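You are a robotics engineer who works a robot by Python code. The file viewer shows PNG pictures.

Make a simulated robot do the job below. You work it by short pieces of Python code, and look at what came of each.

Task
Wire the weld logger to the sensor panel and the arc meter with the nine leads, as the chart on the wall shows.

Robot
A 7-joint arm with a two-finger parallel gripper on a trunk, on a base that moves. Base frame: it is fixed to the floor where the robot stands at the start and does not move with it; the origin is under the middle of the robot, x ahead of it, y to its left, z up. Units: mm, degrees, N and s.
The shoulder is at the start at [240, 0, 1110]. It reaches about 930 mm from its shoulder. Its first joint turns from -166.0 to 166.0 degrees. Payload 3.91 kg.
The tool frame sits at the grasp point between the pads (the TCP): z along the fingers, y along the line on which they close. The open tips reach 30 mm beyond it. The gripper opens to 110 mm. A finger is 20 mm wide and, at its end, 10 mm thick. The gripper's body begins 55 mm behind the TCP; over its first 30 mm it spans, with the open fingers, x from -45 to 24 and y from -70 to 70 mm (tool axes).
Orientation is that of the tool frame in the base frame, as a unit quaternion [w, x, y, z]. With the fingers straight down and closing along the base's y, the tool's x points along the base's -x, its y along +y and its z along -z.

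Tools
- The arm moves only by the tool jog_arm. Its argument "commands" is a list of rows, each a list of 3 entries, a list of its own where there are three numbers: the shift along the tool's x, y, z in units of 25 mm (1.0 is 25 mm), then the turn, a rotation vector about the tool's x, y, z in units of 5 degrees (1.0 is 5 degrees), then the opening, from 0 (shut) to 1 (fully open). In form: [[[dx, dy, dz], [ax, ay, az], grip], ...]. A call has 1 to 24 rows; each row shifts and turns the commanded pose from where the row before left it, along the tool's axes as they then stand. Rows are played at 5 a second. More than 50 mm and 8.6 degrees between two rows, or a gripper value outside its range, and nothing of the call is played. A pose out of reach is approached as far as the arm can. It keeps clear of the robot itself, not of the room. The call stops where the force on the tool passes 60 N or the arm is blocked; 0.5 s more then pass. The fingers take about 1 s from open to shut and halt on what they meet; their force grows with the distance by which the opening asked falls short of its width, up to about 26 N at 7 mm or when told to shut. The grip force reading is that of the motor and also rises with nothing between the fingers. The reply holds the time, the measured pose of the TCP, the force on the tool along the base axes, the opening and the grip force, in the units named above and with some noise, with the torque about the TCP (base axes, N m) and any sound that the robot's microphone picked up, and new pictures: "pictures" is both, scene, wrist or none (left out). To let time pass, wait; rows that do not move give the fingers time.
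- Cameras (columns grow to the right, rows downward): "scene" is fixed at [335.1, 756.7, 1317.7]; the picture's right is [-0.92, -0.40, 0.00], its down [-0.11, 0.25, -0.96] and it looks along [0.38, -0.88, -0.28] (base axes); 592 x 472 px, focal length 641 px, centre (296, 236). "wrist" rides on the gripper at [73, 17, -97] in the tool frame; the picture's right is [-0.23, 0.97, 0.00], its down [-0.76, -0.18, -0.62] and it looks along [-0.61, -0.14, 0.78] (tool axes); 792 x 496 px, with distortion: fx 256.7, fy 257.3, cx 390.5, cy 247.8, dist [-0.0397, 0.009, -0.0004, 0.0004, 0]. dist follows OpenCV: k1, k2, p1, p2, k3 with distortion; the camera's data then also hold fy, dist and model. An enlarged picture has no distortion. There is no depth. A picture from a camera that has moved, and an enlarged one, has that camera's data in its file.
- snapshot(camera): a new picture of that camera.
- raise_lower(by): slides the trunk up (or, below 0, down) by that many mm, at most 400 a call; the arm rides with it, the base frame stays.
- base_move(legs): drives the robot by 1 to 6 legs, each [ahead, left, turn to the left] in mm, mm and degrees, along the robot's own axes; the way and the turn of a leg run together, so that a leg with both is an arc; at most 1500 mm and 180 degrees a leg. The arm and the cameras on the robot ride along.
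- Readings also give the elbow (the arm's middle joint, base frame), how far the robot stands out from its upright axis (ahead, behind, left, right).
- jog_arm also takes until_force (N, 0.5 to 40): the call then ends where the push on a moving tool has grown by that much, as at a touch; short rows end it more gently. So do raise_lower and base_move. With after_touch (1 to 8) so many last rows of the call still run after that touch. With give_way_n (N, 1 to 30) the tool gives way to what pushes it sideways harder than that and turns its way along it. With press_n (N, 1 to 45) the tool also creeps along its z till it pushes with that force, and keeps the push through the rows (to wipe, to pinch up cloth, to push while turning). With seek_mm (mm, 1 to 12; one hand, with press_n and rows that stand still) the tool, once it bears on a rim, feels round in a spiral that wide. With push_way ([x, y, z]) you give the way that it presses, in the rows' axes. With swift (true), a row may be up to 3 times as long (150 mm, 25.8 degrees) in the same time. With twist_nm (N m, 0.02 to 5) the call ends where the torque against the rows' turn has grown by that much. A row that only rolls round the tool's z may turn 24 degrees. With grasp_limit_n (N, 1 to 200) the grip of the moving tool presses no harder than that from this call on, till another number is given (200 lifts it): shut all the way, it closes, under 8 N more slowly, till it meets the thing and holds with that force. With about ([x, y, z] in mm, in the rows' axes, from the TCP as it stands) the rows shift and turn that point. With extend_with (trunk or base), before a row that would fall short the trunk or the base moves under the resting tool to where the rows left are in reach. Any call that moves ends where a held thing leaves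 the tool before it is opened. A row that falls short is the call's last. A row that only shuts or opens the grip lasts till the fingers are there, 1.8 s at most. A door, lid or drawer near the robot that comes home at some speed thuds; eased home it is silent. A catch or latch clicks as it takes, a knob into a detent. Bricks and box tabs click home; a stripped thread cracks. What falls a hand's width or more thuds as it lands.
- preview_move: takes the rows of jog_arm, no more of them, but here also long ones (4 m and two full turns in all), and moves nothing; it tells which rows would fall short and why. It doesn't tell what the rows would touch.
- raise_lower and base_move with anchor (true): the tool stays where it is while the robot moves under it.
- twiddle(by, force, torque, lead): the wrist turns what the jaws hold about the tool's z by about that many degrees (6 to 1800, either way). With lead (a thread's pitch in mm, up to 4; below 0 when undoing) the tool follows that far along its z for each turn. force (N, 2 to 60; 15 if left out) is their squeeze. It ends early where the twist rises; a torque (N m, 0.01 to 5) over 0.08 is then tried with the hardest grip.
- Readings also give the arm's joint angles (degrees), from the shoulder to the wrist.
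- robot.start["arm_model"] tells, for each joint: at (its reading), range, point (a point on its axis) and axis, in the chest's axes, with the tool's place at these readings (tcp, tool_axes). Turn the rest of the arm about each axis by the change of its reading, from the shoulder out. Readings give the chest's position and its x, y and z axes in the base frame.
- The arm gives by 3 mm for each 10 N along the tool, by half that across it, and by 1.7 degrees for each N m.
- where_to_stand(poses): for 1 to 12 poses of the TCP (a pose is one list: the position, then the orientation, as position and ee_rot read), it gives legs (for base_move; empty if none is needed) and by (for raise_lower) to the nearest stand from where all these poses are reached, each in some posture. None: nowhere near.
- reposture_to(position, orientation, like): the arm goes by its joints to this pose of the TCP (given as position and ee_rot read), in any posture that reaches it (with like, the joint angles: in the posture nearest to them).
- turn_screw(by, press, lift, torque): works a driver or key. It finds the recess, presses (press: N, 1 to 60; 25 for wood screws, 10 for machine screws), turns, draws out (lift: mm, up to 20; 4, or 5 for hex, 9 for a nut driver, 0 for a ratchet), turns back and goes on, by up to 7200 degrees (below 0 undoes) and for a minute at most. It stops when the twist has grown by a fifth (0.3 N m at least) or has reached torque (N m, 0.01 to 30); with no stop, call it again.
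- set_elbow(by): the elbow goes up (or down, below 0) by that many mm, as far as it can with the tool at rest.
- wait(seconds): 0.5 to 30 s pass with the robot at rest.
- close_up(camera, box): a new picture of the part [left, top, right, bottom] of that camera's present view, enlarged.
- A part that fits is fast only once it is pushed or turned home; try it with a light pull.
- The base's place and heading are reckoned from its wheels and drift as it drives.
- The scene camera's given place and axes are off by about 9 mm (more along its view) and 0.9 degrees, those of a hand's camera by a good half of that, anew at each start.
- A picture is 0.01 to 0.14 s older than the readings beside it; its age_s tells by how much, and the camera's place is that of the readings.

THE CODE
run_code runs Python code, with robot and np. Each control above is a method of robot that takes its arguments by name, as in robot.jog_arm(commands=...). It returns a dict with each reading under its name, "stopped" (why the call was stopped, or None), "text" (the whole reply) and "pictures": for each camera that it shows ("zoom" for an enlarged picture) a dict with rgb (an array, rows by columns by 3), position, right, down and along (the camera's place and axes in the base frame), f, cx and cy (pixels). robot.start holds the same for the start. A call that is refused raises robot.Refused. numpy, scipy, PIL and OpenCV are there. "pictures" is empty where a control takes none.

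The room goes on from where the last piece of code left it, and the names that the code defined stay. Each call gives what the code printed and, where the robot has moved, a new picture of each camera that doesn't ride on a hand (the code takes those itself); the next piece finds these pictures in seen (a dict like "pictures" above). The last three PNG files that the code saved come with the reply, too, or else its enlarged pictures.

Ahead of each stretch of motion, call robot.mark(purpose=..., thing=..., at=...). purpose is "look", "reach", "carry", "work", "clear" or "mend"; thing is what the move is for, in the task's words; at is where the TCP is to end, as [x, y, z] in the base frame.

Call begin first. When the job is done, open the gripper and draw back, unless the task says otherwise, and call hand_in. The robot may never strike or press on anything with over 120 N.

Request:
begin()

```text
The code runs in /workdir/runs/start0.
t: 0.0
position: [353.7, -323.6, 1243.4]
ee_rot: [0.0, 0.0, 1.0, 0.0]
contact_force: [0.1, 0.3, -0.3]
torque: [0.02, 0.03, 0.01]
opening: 110.0
grasp_force: 0.1
joint angles: [3.6, 119.7, 54.2, 107.9, 48.3, 109.3, 51.4]
elbow: [539.3, -47.6, 1307.5]
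trunk travel left (down, up): [-625.0, 57.0]
robot x, y, heading: [2.8, -1.3, -0.0]
stands out: [618.0, 340.0, 340.0, 393.0]
chest position: [139.6, 1.2, 1110.4]
chest axes: [[1.0, 0.0, 0.0], [0.0, 1.0, 0.0], [0.0, 0.0, 1.0]]
at 0 s; pictures: scene
```

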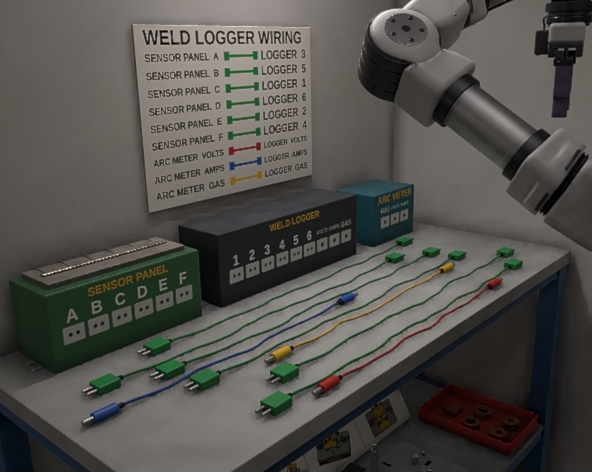

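```python
print(robot.start.keys())
for k,v in robot.start.items():
    if k!='pictures': print(k, v)
for k,v in robot.start['pictures'].items():
    print(k, {a:(b if a!='rgb' else b.shape) for a,b in v.items()})
r=robot.close_up(camera='scene',box=[125,15,325,215])
r=robot.close_up(camera='scene',box=[0,225,220,385])
r=robot.close_up(camera='scene',box=[200,170,430,320])
print(r['text'])
```

```text
dict_keys(['stopped', 'text', 't', 'position', 'ee_rot', 'contact_force', 'torque', 'opening', 'grasp_force', 'joint angles', 'elbow', 'trunk travel left (down, up)', 'robot x, y, heading', 'stands out', 'chest position', 'chest axes', 'pictures', 'arm_model'])
stopped None
text t: 0.0
position: [353.7, -323.6, 1243.4]
ee_rot: [0.0, 0.0, 1.0, 0.0]
contact_force: [0.1, 0.3, -0.3]
torque: [0.02, 0.03, 0.01]
opening: 110.0
grasp_force: 0.1
joint angles: [3.6, 119.7, 54.2, 107.9, 48.3, 109.3, 51.4]
elbow: [539.3, -47.6, 1307.5]
trunk travel left (down, up): [-625.0, 57.0]
robot x, y, heading: [2.8, -1.3, -0.0]
stands out: [618.0, 340.0, 340.0, 393.0]
chest position: [139.6, 1.2, 1110.4]
chest axes: [[1.0, 0.0, 0.0], [0.0, 1.0, 0.0], [0.0, 0.0, 1.0]]
t 0.0
position [353.7, -323.6, 1243.4]
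ee_rot [0.0, 0.0, 1.0, 0.0]
contact_force [0.1, 0.3, -0.3]
torque [0.02, 0.03, 0.01]
opening 110.0
grasp_force 0.1
joint angles [3.6, 119.7, 54.2, 107.9, 48.3, 109.3, 51.4]
elbow [539.3, -47.6, 1307.5]
trunk travel left (down, up) [-625.0, 57.0]
robot x, y, heading [2.8, -1.3, -0.0]
stands out [618.0, 340.0, 340.0, 393.0]
chest position [139.6, 1.2, 1110.4]
chest axes [[1.0, 0.0, 0.0], [0.0, 1.0, 0.0], [0.0, 0.0, 1.0]]
arm_model {'at': [3.57, 119.69, 54.24, 107.92, 48.3, 109.28, 51.36], 'range': [[-164.0, 164.0], [-66.0, 124.0], [-147.0, 147.0], [2.0, 147.0], [-164.0, 164.0], [-115.0, 115.0], [-172.0, 172.0]], 'point': [[100.0, 0.0, 100.0], [100.0, 0.0, 0.0], [193.6, -5.8, 53.5], [400.1, -47.4, 196.2], [357.6, -142.7, 256.5], [213.2, -323.1, 337.4], [213.2, -323.1, 267.4]], 'axis': [[0.0, 0.0, -1.0], [-0.0623, -0.9981, 0.0], [0.867, -0.0542, 0.4953], [0.3647, -0.6084, -0.7049], [-0.5898, -0.7367, 0.3307], [0.7806, -0.6251, -0.0004], [-0.0006, -0.0002, -1.0]], 'slides': [False, False, False, False, False, False, False], 'tcp': [213.1, -323.1, 132.4], 'tool_axes': [[-1.0, 0.0008, 0.0006], [0.0008, 1.0, -0.0002], [-0.0006, -0.0002, -1.0]]}
scene {'position': array([ 335.1,  756.7, 1317.7]), 'right': array([-0.9171, -0.3988,  0.    ]), 'down': array([-0.1098,  0.2524, -0.9614]), 'along': array([ 0.3834, -0.8816, -0.2752]), 'f': 641.3, 'cx': 296.0, 'cy': 236.0, 'age_s': 0.096, 'rgb': (472, 592, 3)}
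wrist {'position': array([ 279.6, -305.6, 1339.9]), 'right': array([2.275e-01, 9.738e-01, 2.000e-04]), 'down': array([ 0.7613, -0.178 ,  0.6234]), 'along': array([ 0.6071, -0.1416, -0.7819]), 'f': 256.7, 'cx': 390.5, 'cy': 247.8, 'fy': 257.3, 'dist': array([-0.0397,  0.009 , -0.0004,  0.0004,  0.    ]), 'model': 'radial', 'age_s': 0.023, 'rgb': (496, 792, 3)}
2.57 times; it has an f, cx and cy of its own
at 0 s; pictures: 002_zoom.png, 003_zoom.png, 004_zoom.png
```

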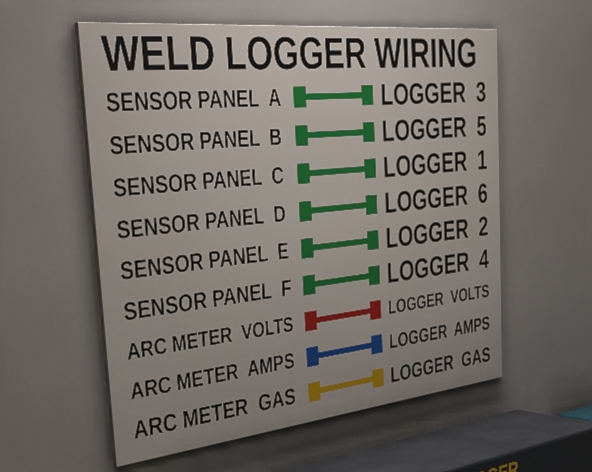

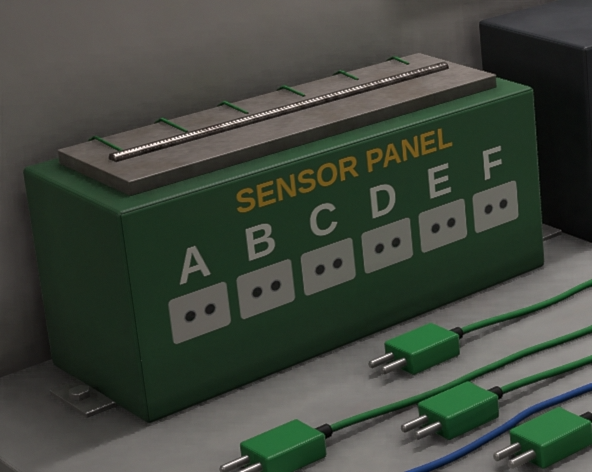

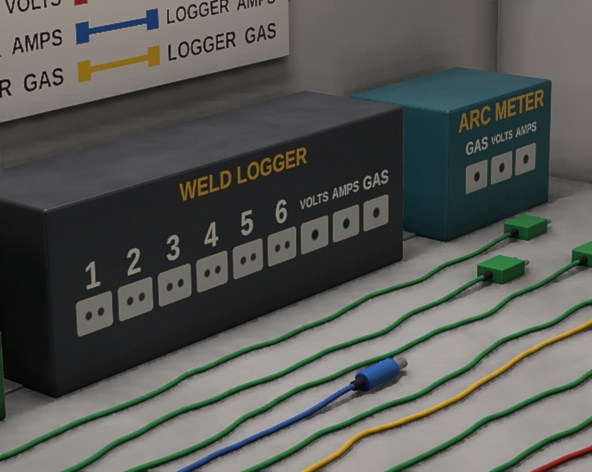

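```python
from PIL import Image
import cv2
def save(p,name,scale=1):
    im=Image.fromarray(p['rgb'] if isinstance(p,dict) else p)
    if scale!=1: im=im.resize((int(im.width*scale),int(im.height*scale)),Image.LANCZOS)
    im.save(name)
r=robot.snapshot(camera='wrist'); W0=r['pictures']['wrist']; save(W0,'w0.png',2)
r=robot.close_up(camera='scene',box=[60,330,210,440]); Z1=r['pictures']['zoom']; save(Z1,'z1.png',2)
r=robot.close_up(camera='scene',box=[230,335,350,430]); Z2=r['pictures']['zoom']; save(Z2,'z2.png',2)
```

```text
at 0 s; pictures: w0.png, z1.png, z2.png
```

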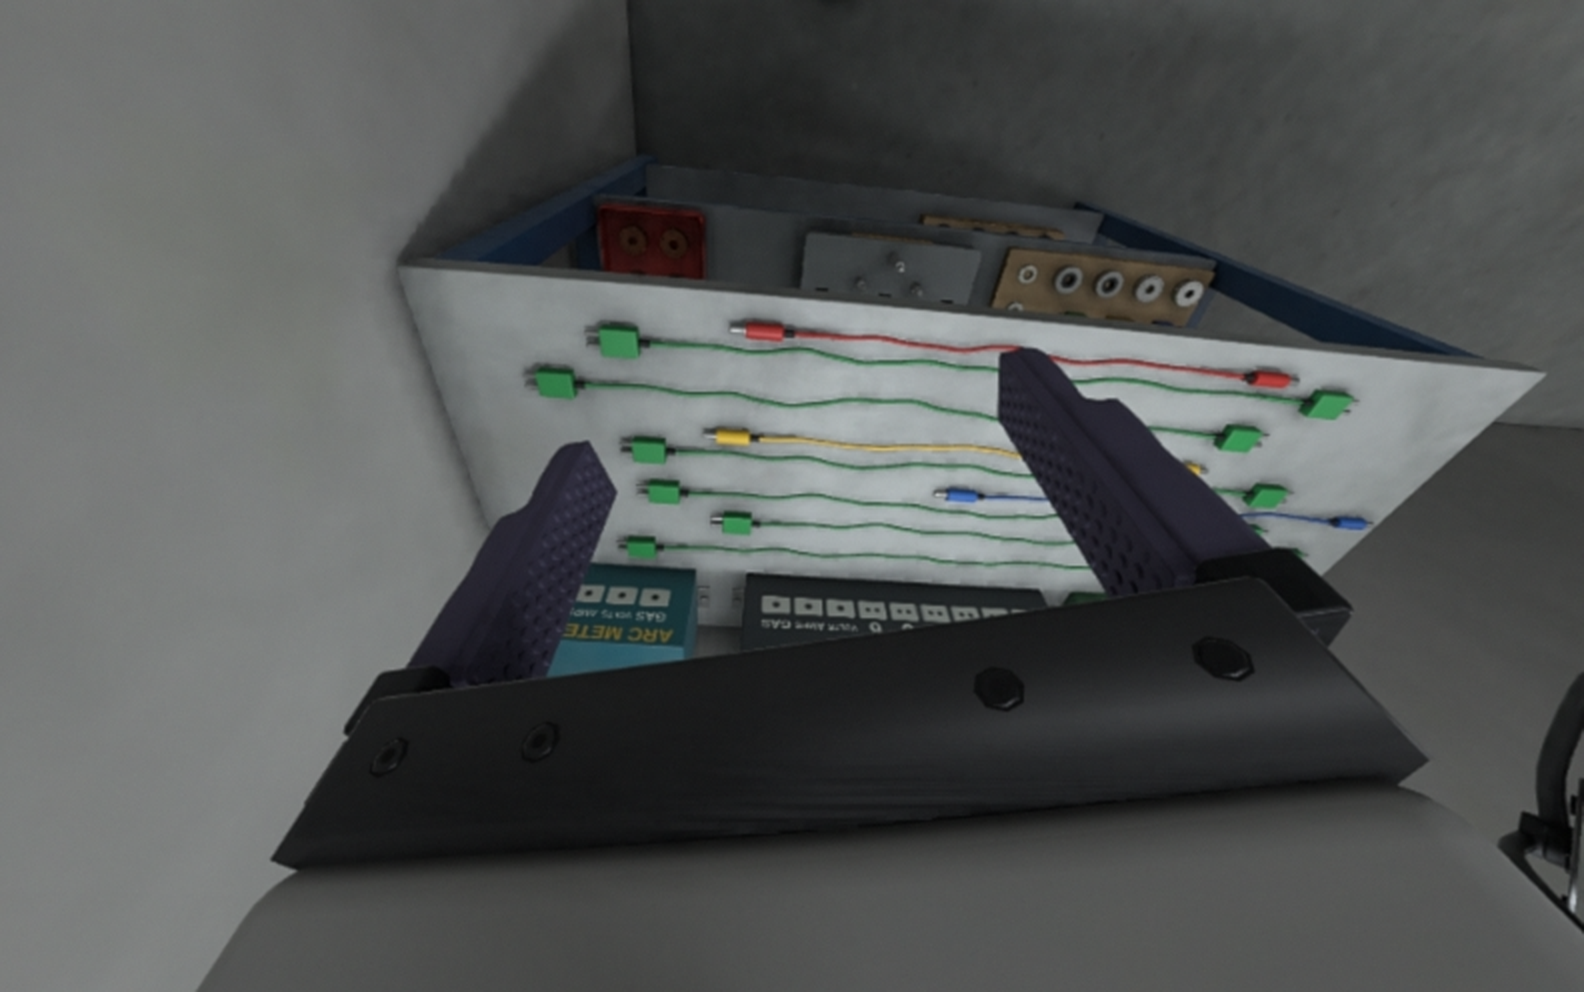

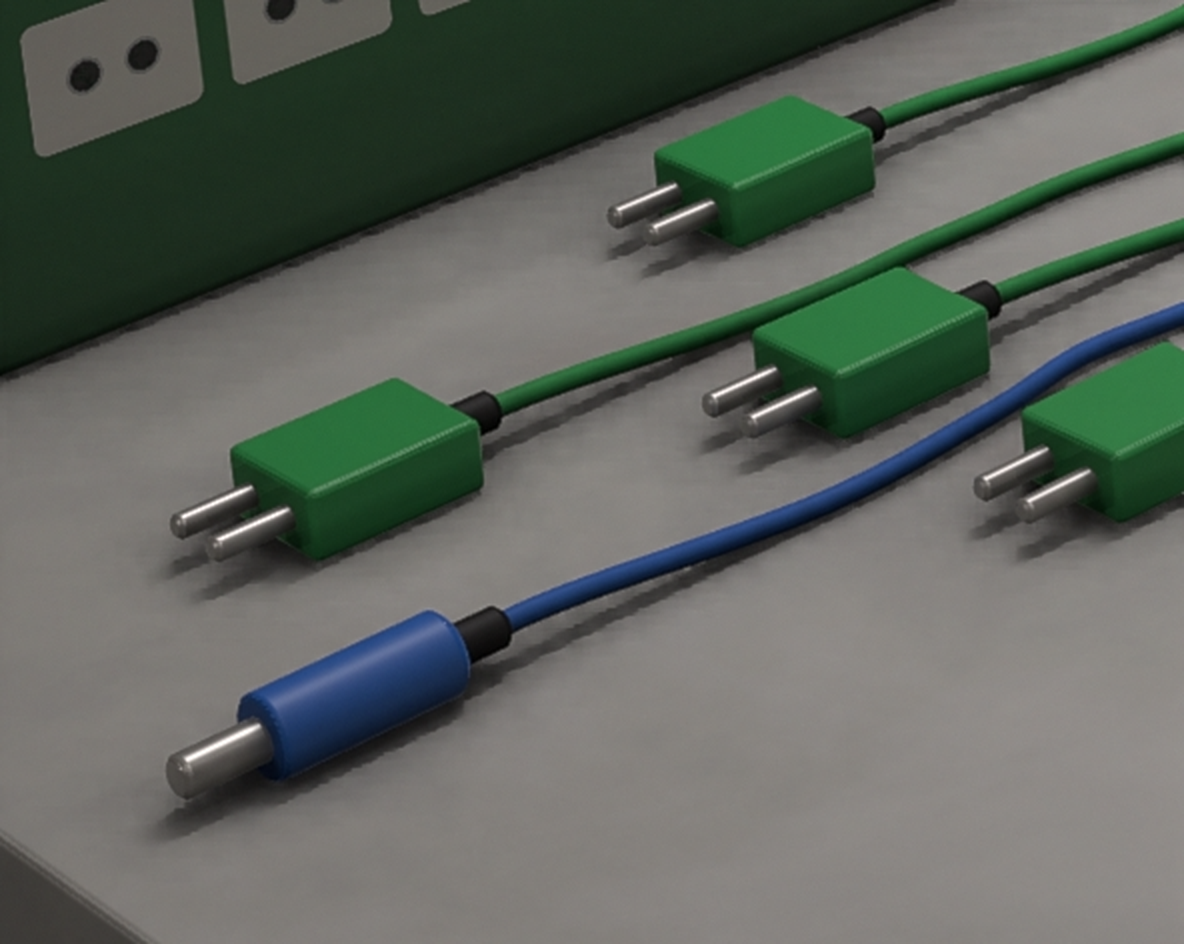

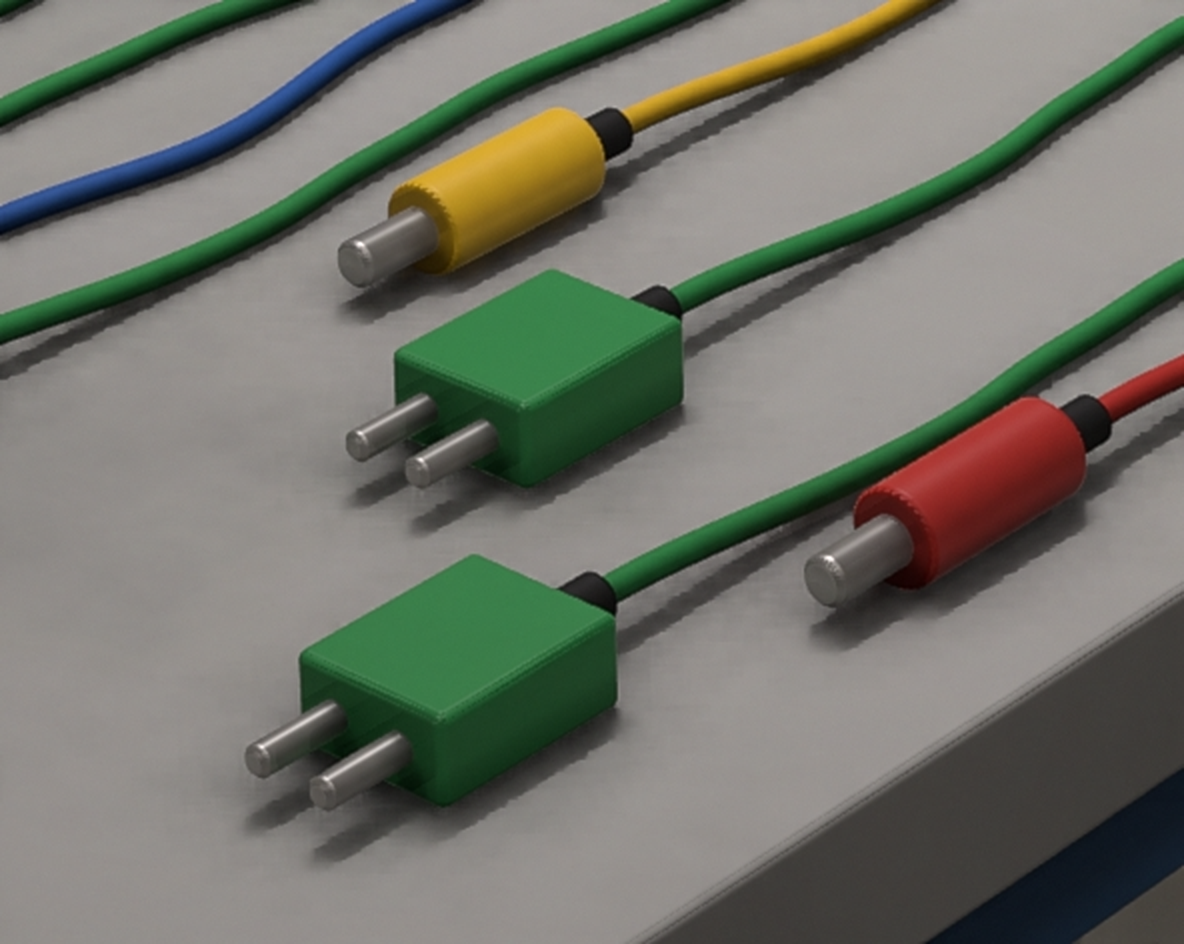

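```python
def cu(cam,box,name=None,scale=1):
    r=robot.close_up(camera=cam,box=list(box)); p=r['pictures']['zoom']
    if name: save(p,name,scale)
    return p
S0=robot.start['pictures']['scene']
Za=cu('scene',[55,275,153,353],'a.png',2)
Zb=cu('scene',[220,225,318,303],'b.png',2)
Zc=cu('scene',[320,185,418,263],'c.png',2)
print({k:v for k,v in Za.items() if k!='rgb'})
```

```text
{'position': array([ 335.1,  756.7, 1317.7]), 'right': array([-0.9171, -0.3988,  0.    ]), 'down': array([-0.1098,  0.2524, -0.9614]), 'along': array([ 0.3834, -0.8816, -0.2752]), 'f': 3874.0, 'cx': 1455.8, 'cy': -235.2, 'age_s': 0.096}
at 0 s; pictures: a.png, b.png, c.png
```

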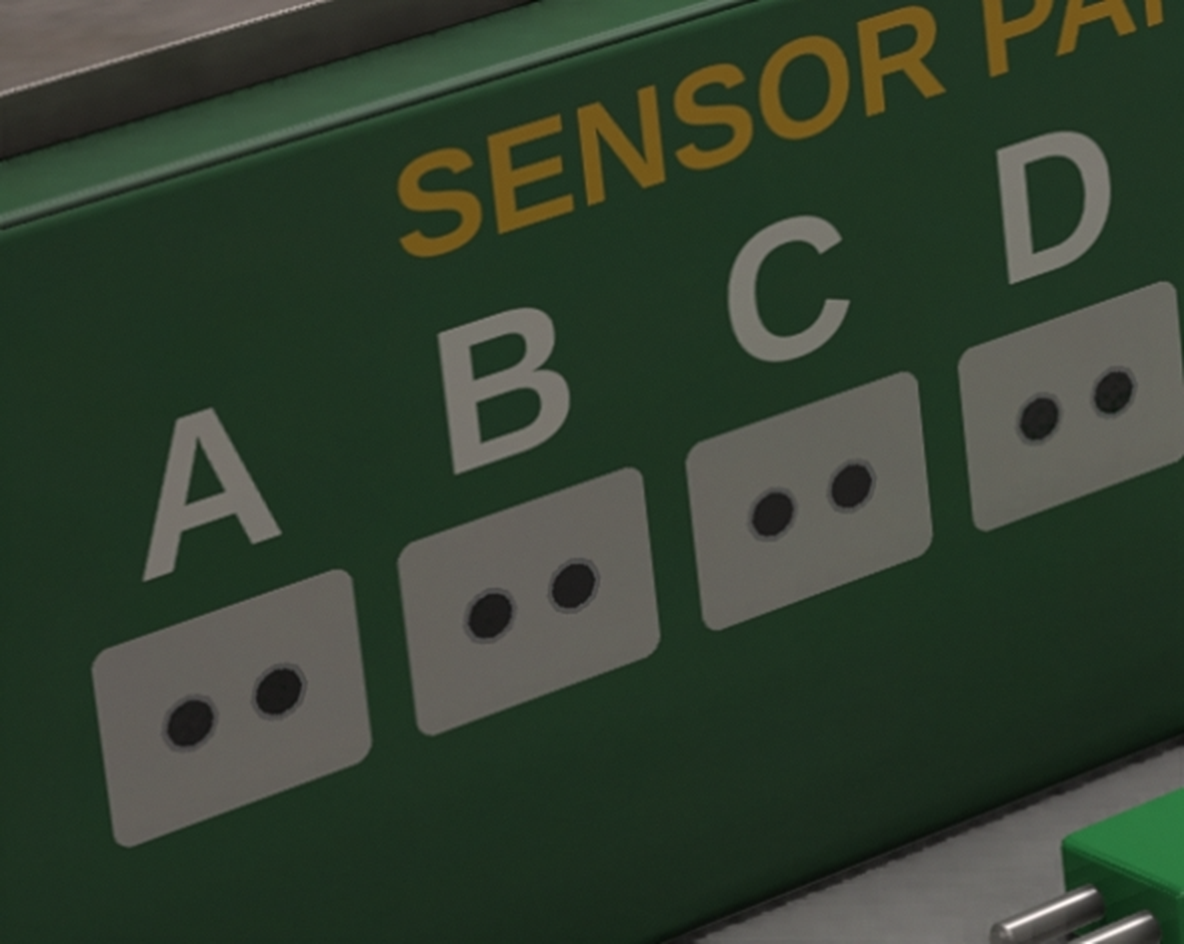

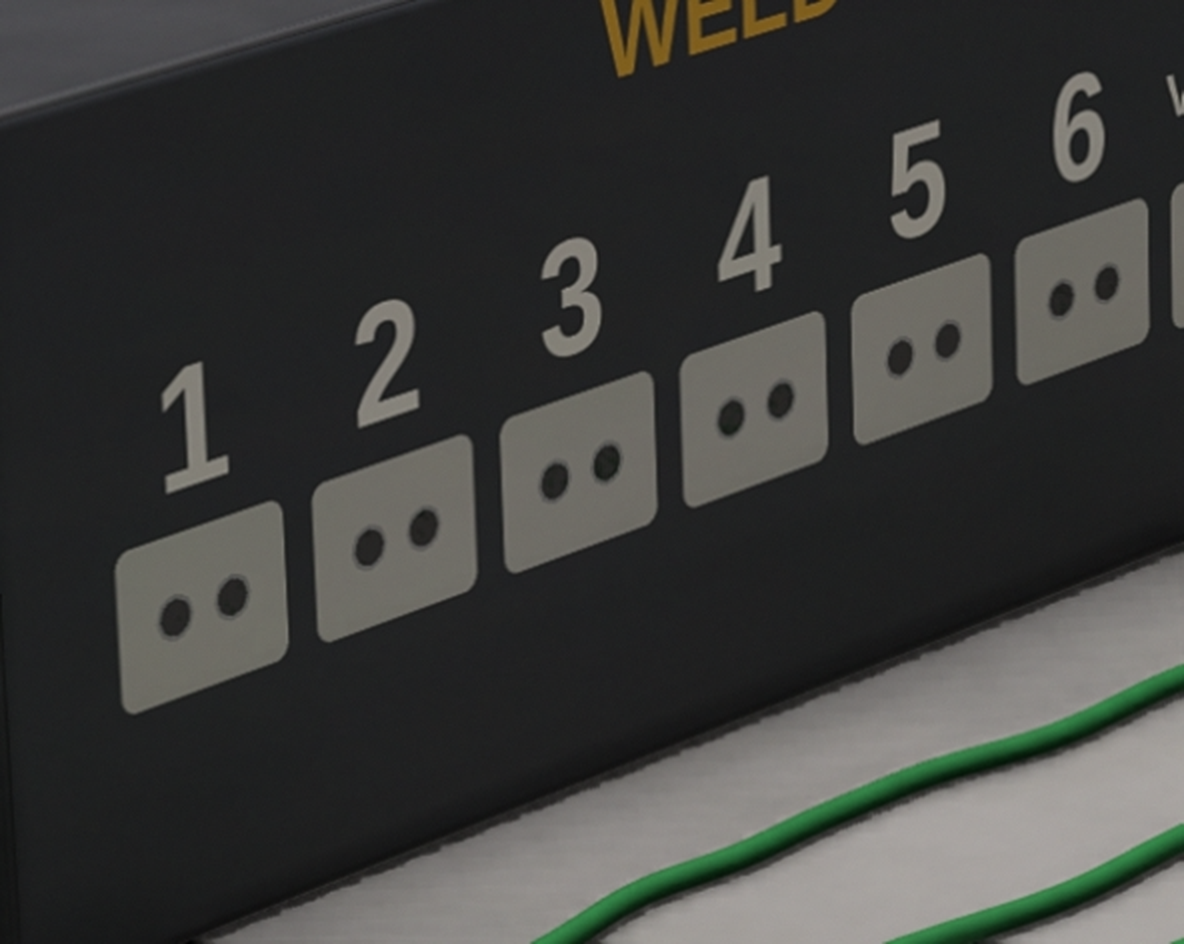

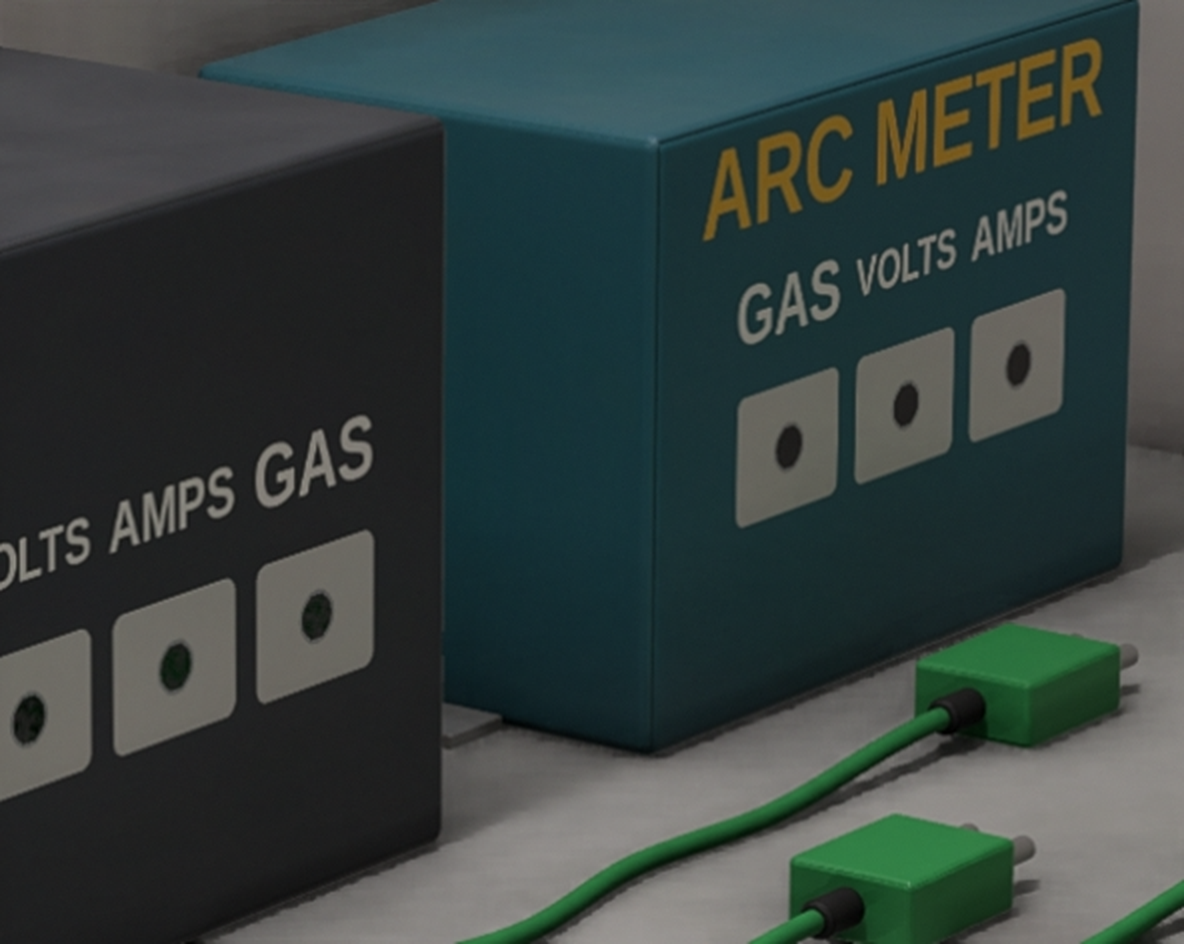

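```python
Wa=cu('wrist',[250,140,450,340],'wa.png',2)
Wb=cu('wrist',[360,260,560,340],'wb.png',2)
Wc=cu('wrist',[560,160,720,300],'wc.png',2)
for p in (Wa,Wb,Wc): print({k:(v if k!='rgb' else v.shape) for k,v in p.items()})
```

```text
{'position': array([ 279.6, -305.6, 1339.9]), 'right': array([2.275e-01, 9.738e-01, 2.000e-04]), 'down': array([ 0.7613, -0.178 ,  0.6234]), 'along': array([ 0.6071, -0.1416, -0.7819]), 'f': 630.2, 'cx': 497.9, 'cy': 268.5, 'age_s': 0.023, 'rgb': (498, 792, 3)}
{'position': array([ 279.6, -305.6, 1339.9]), 'right': array([2.275e-01, 9.738e-01, 2.000e-04]), 'down': array([ 0.7613, -0.178 ,  0.6234]), 'along': array([ 0.6071, -0.1416, -0.7819]), 'f': 998.5, 'cx': 119.4, 'cy': 42.7, 'age_s': 0.023, 'rgb': (498, 792, 3)}
{'position': array([ 279.6, -305.6, 1339.9]), 'right': array([2.275e-01, 9.738e-01, 2.000e-04]), 'down': array([ 0.7613, -0.178 ,  0.6234]), 'along': array([ 0.6071, -0.1416, -0.7819]), 'f': 878.1, 'cx': -486.1, 'cy': 311.7, 'age_s': 0.023, 'rgb': (498, 792, 3)}
at 0 s; pictures: wa.png, wb.png, wc.png
```

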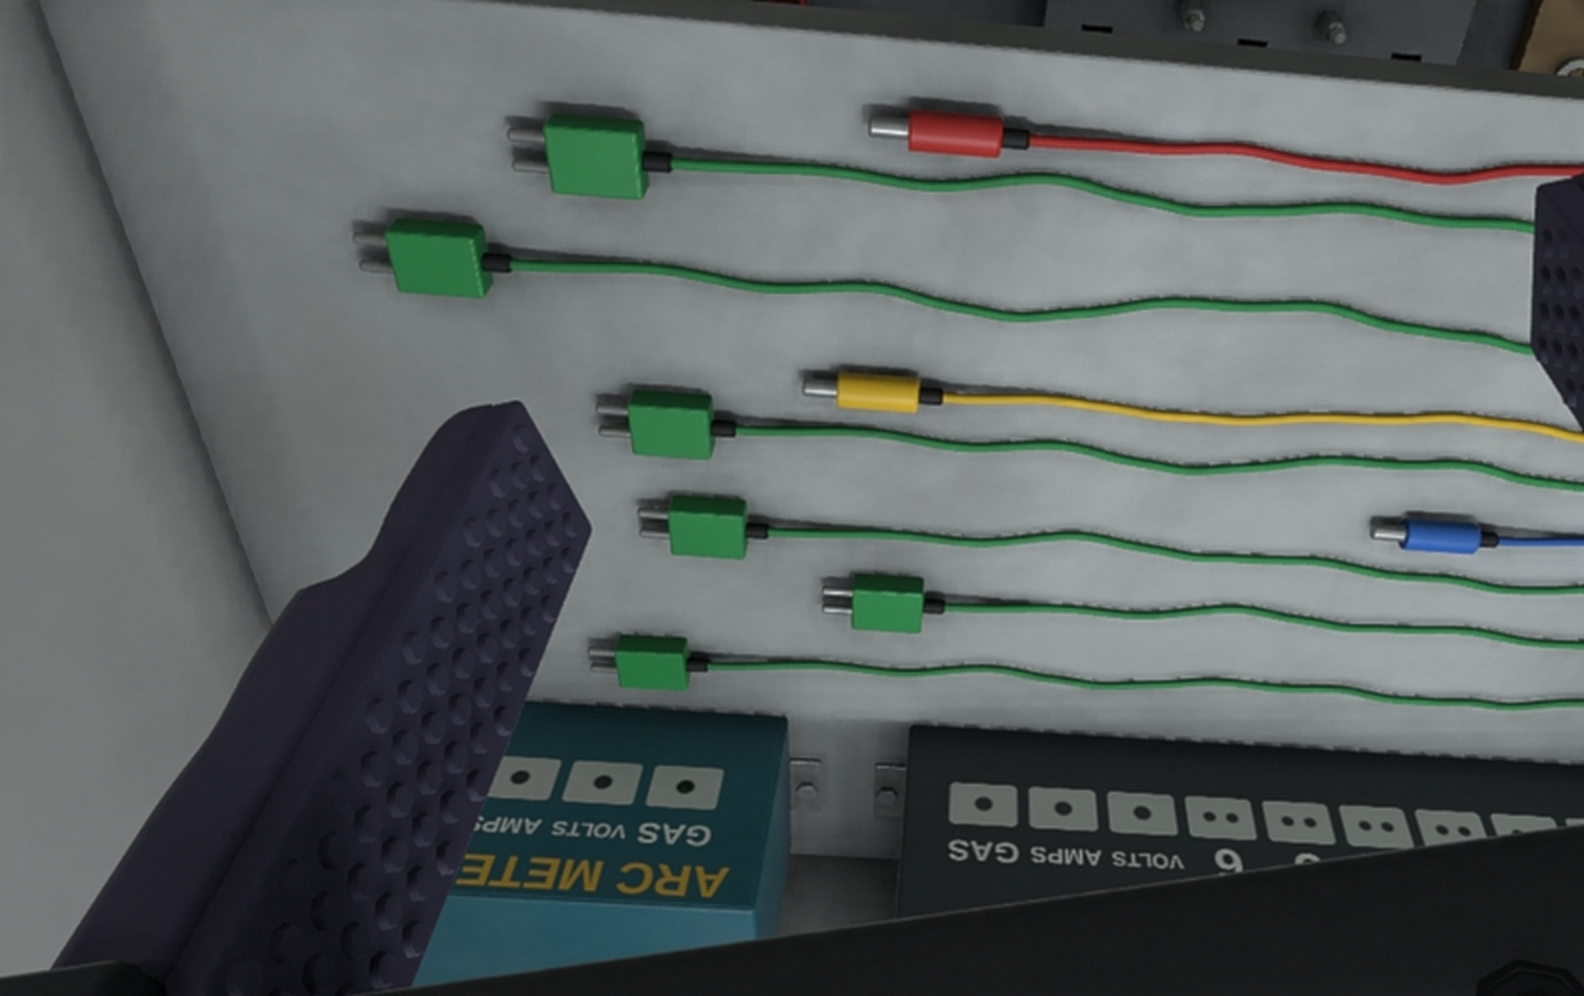

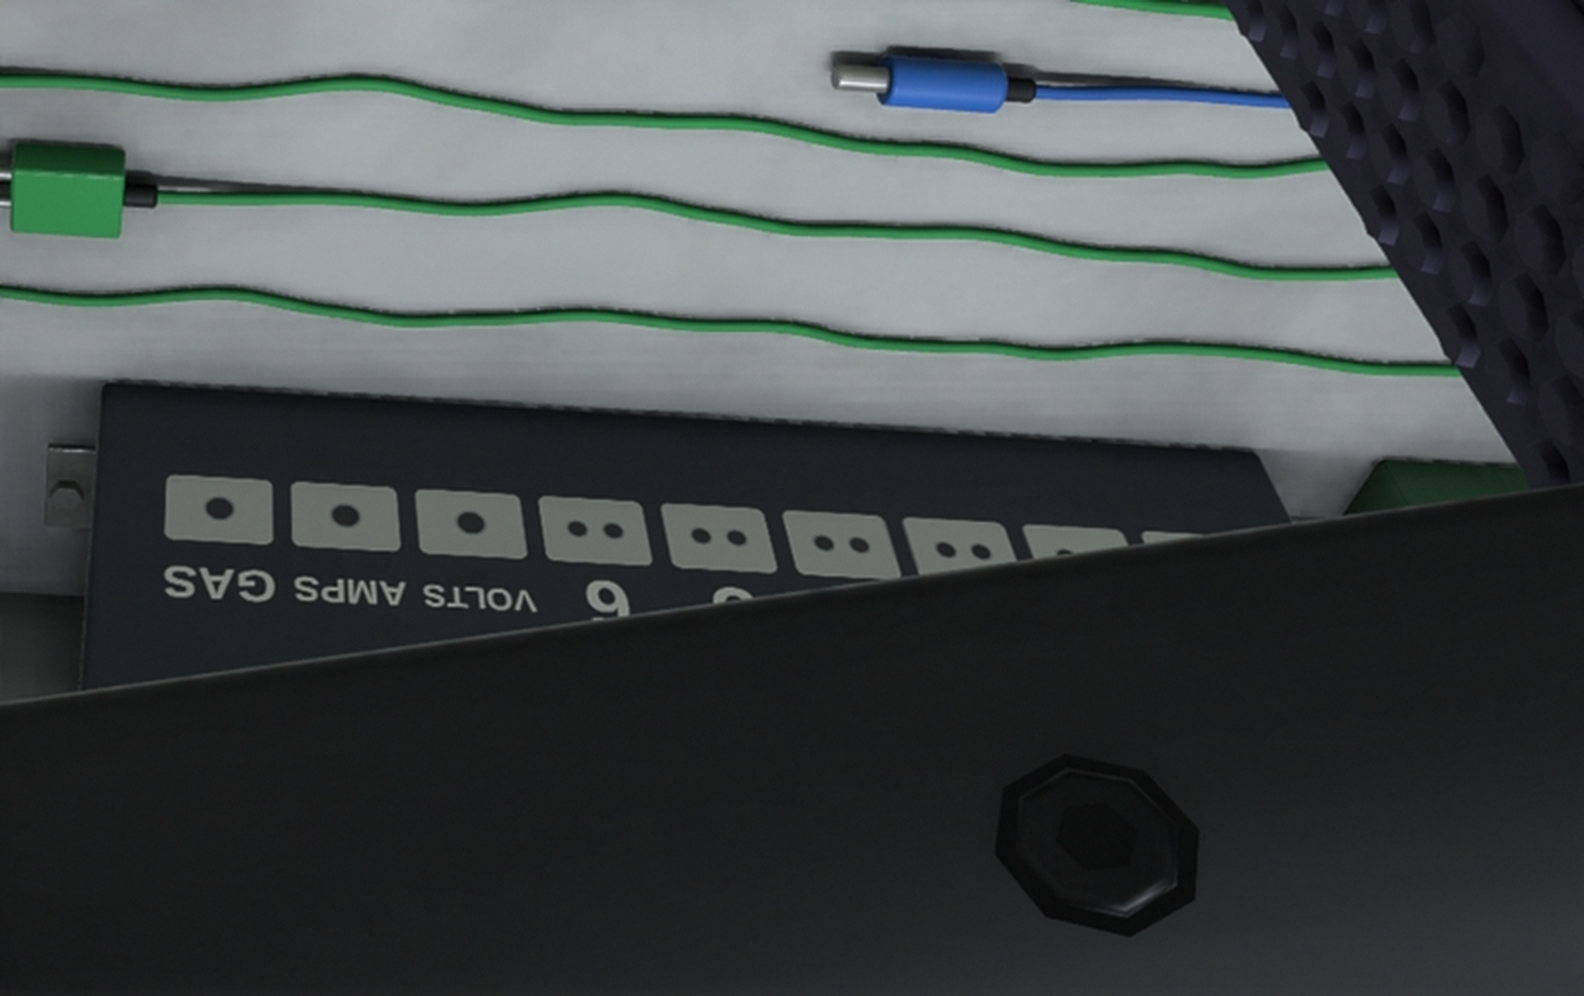

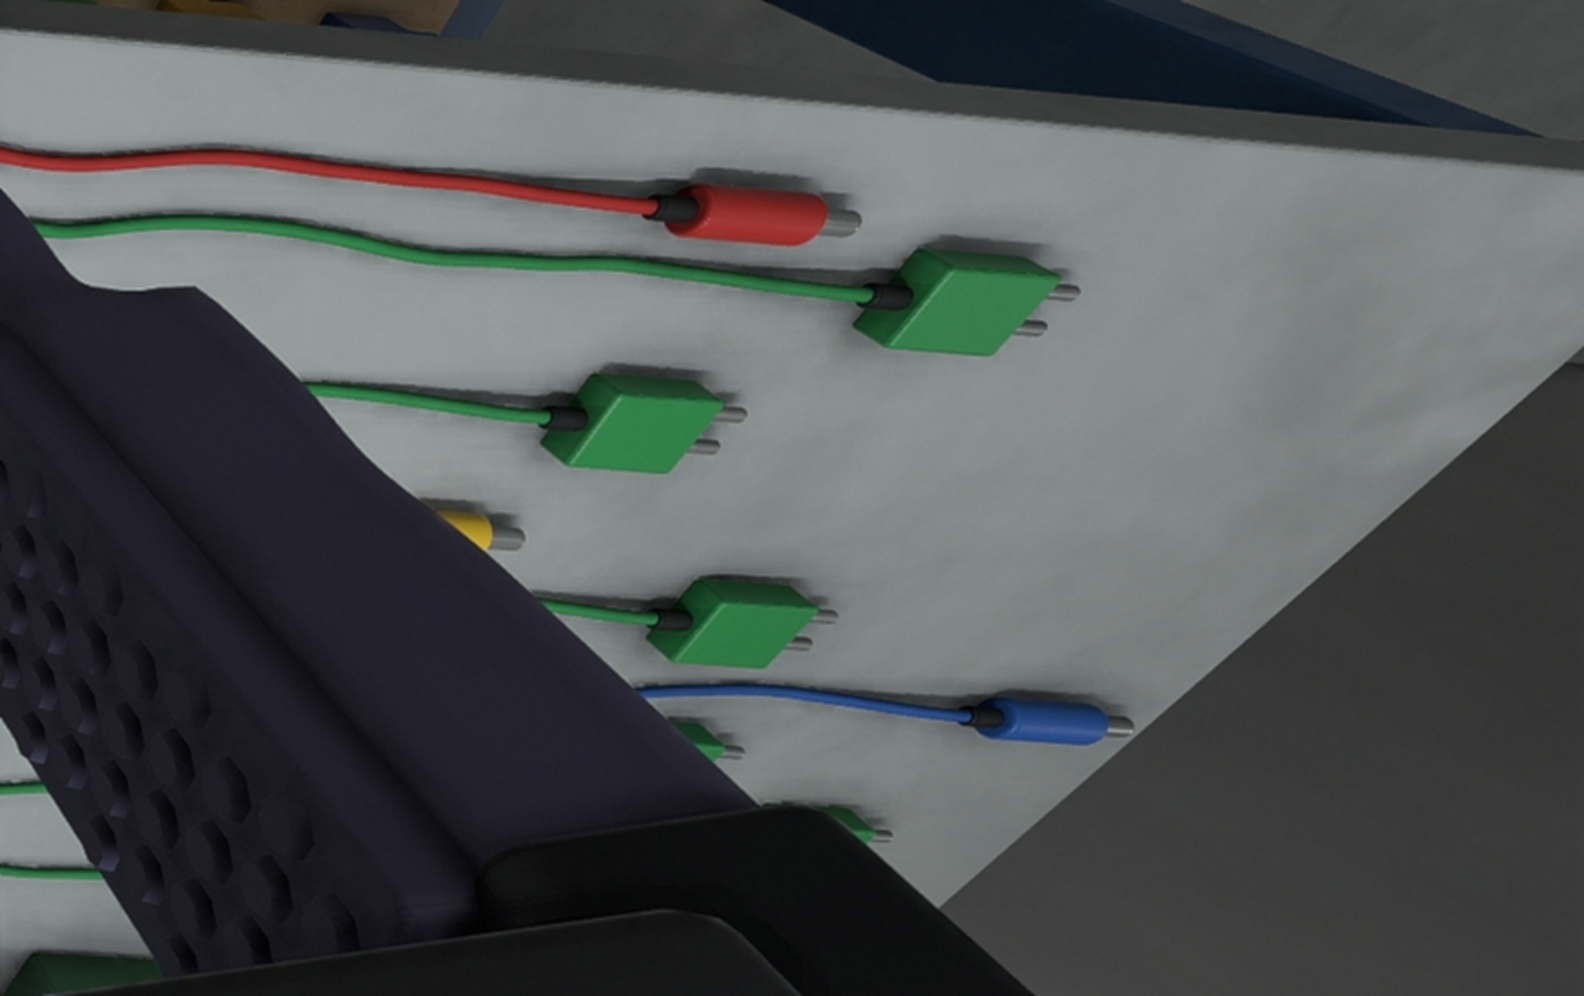

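```python
from scipy.spatial.transform import Rotation as Rot
from scipy.optimize import least_squares
np.set_printoptions(precision=2,suppress=True,linewidth=160)
def ray(p,u,v,s=1):
    u=u/s; v=v/s
    x=(u-p['cx'])/p['f']; y=(v-p['cy'])/p.get('fy',p['f'])
    if 'dist' in p and p['dist'] is not None:
        x,y=cv2.undistortPoints(np.array([[[x,y]]],float),np.eye(3),np.array(p['dist'],float))[0,0]
    d=p['right']*x+p['down']*y+p['along']
    return np.array(p['position'],float),d/np.linalg.norm(d)
def tri(*rays):
    A=np.zeros((3,3));b=np.zeros(3)
    for o,d in rays:
        M=np.eye(3)-np.outer(d,d);A+=M;b+=M@o
    X=np.linalg.solve(A,b)
    return X,[round(float(np.linalg.norm(np.cross(X-o,d))),2) for o,d in rays]
def onz(r,z):
    o,d=r; return o+d*(z-o[2])/d[2]
prs={'LG':((Zc,316,616),(Wa,984,803)),'LA':((Zc,176,666),(Wa,1063,808)),'LV':((Zc,30,718),(Wa,1142,813)),
'MG':((Zc,789,446),(Wa,685,786)),'MV':((Zc,906,404),(Wa,602,782)),'MA':((Zc,1018,364),(Wa,520,777)),
'6l':((Zb,1061,299),(Wb,612,530)),'6r':((Zb,1106,283),(Wb,577,528)),
'5l':((Zb,900,358),(Wb,737,538)),'5r':((Zb,947,340),(Wb,701,535)),
'4l':((Zb,731,417),(Wb,859,545)),'4r':((Zb,781,400),(Wb,823,542)),
'3l':((Zb,554,481),(Wb,982,552)),'3r':((Zb,606,463),(Wb,945,550)),
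'g9 top near front':((Z2,441,718),(Wc,1060,277)),'g9 top far front':((Z2,301,657),(Wc,993,355)),'g9 top far back':((Z2,474,554),(Wc,887,347)),'g9 top near back':((Z2,615,615),(Wc,952,268)),
'g7 top near front':((Z2,525,405),(Wc,723,402)),'g7 top far front':((Z2,396,355),(Wc,668,473)),'g7 top far back':((Z2,552,268),(Wc,567,465)),'g7 top near back':((Z2,682,317),(Wc,621,394)),
'red tip':((Z2,822,582),(Wc,860,222)),'blue tip':((Z1,180,777),(Wc,1132,726)),'yel tip':((Z2,353,263),(Wc,524,538)),
'g1R top front near':((Zc,1119,645),(Wa,619,648)),'g1R top back near':((Zc,1027,682),(Wa,688,652)),
'logger R bottom':((Zc,438,838),(Wa,911,726)),'meter L bottom':((Zc,652,752),(Wa,787,717)),'meter L top':((Zc,655,142),(Wa,755,908)),
}
for k,(a,b) in prs.items():
    print(k,*tri(ray(*a,2),ray(*b,2)))
```

```text
LG [ 732.79 -416.38  960.79] [4.45, 4.45]
LA [ 744.77 -381.23  960.4 ] [4.17, 4.17]
LV [ 756.63 -345.74  960.16] [3.88, 3.88]
MG [ 688.49 -546.63  962.82] [5.09, 5.09]
MV [ 676.6  -582.05  963.46] [5.1, 5.1]
MA [ 664.47 -616.41  964.16] [5.28, 5.28]
6l [ 770.43 -305.18  959.35] [3.77, 3.77]
6r [ 766.97 -315.24  959.51] [3.8, 3.8]
5l [ 782.22 -269.12  959.14] [3.32, 3.32]
5r [ 778.75 -279.5   959.19] [3.6, 3.6]
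4l [ 794.09 -233.6   958.88] [3.23, 3.23]
4r [ 790.61 -244.04  958.75] [3.38, 3.38]
3l [ 805.8  -197.55  958.64] [2.96, 2.96]
3r [ 802.63 -208.36  958.45] [3.01, 3.01]
g9 top near front [615.69 166.55 923.36] [3.5, 3.5]
g9 top far front [637.71 159.98 923.06] [2.92, 2.92]
g9 top far back [628.48 130.71 923.38] [3.21, 3.21]
g9 top near back [606.25 137.52 923.53] [3.6, 3.6]
g7 top near front [638.19  94.08 923.16] [3.52, 3.52]
g7 top far front [660.31  87.31 922.76] [2.88, 2.88]
g7 top far back [650.88  58.17 923.2 ] [3.28, 3.28]
g7 top near back [628.6   65.22 923.74] [3.64, 3.64]
red tip [589.31 113.01 919.05] [3.57, 3.57]
blue tip [805.92 271.52 916.91] [1.12, 1.12]
yel tip [680.78  58.15 917.94] [3.09, 3.09]
g1R top front near [ 629.84 -561.59  928.61] [5.66, 5.66]
g1R top back near [ 639.19 -532.1   928.62] [5.58, 5.58]
logger R bottom [ 721.98 -451.27  913.98] [3.92, 3.92]
meter L bottom [ 700.9  -508.14  915.68] [4.38, 4.38]
meter L top [ 704.29 -508.96 1024.  ] [5.36, 5.36]
at 0 s; pictures: none, as the robot has not moved
```

```python
Zf=cu('scene',[480,0,592,130],'a.png',2)
Zd=cu('scene',[125,255,223,333],'b.png',2)
Ze=cu('scene',[425,230,535,310],'c.png',2)
print({k:(v if k!='rgb' else v.shape) for k,v in Zf.items()})
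```

```text
{'position': array([ 335.1,  756.7, 1317.7]), 'right': array([-0.92, -0.4 ,  0.  ]), 'down': array([-0.11,  0.25, -0.96]), 'along': array([ 0.38, -0.88, -0.28]), 'f': 2328.4, 'cx': -482.7, 'cy': 856.9, 'age_s': 0.096, 'rgb': (472, 592, 3)}
at 0 s; pictures: a.png, b.png, c.png
```

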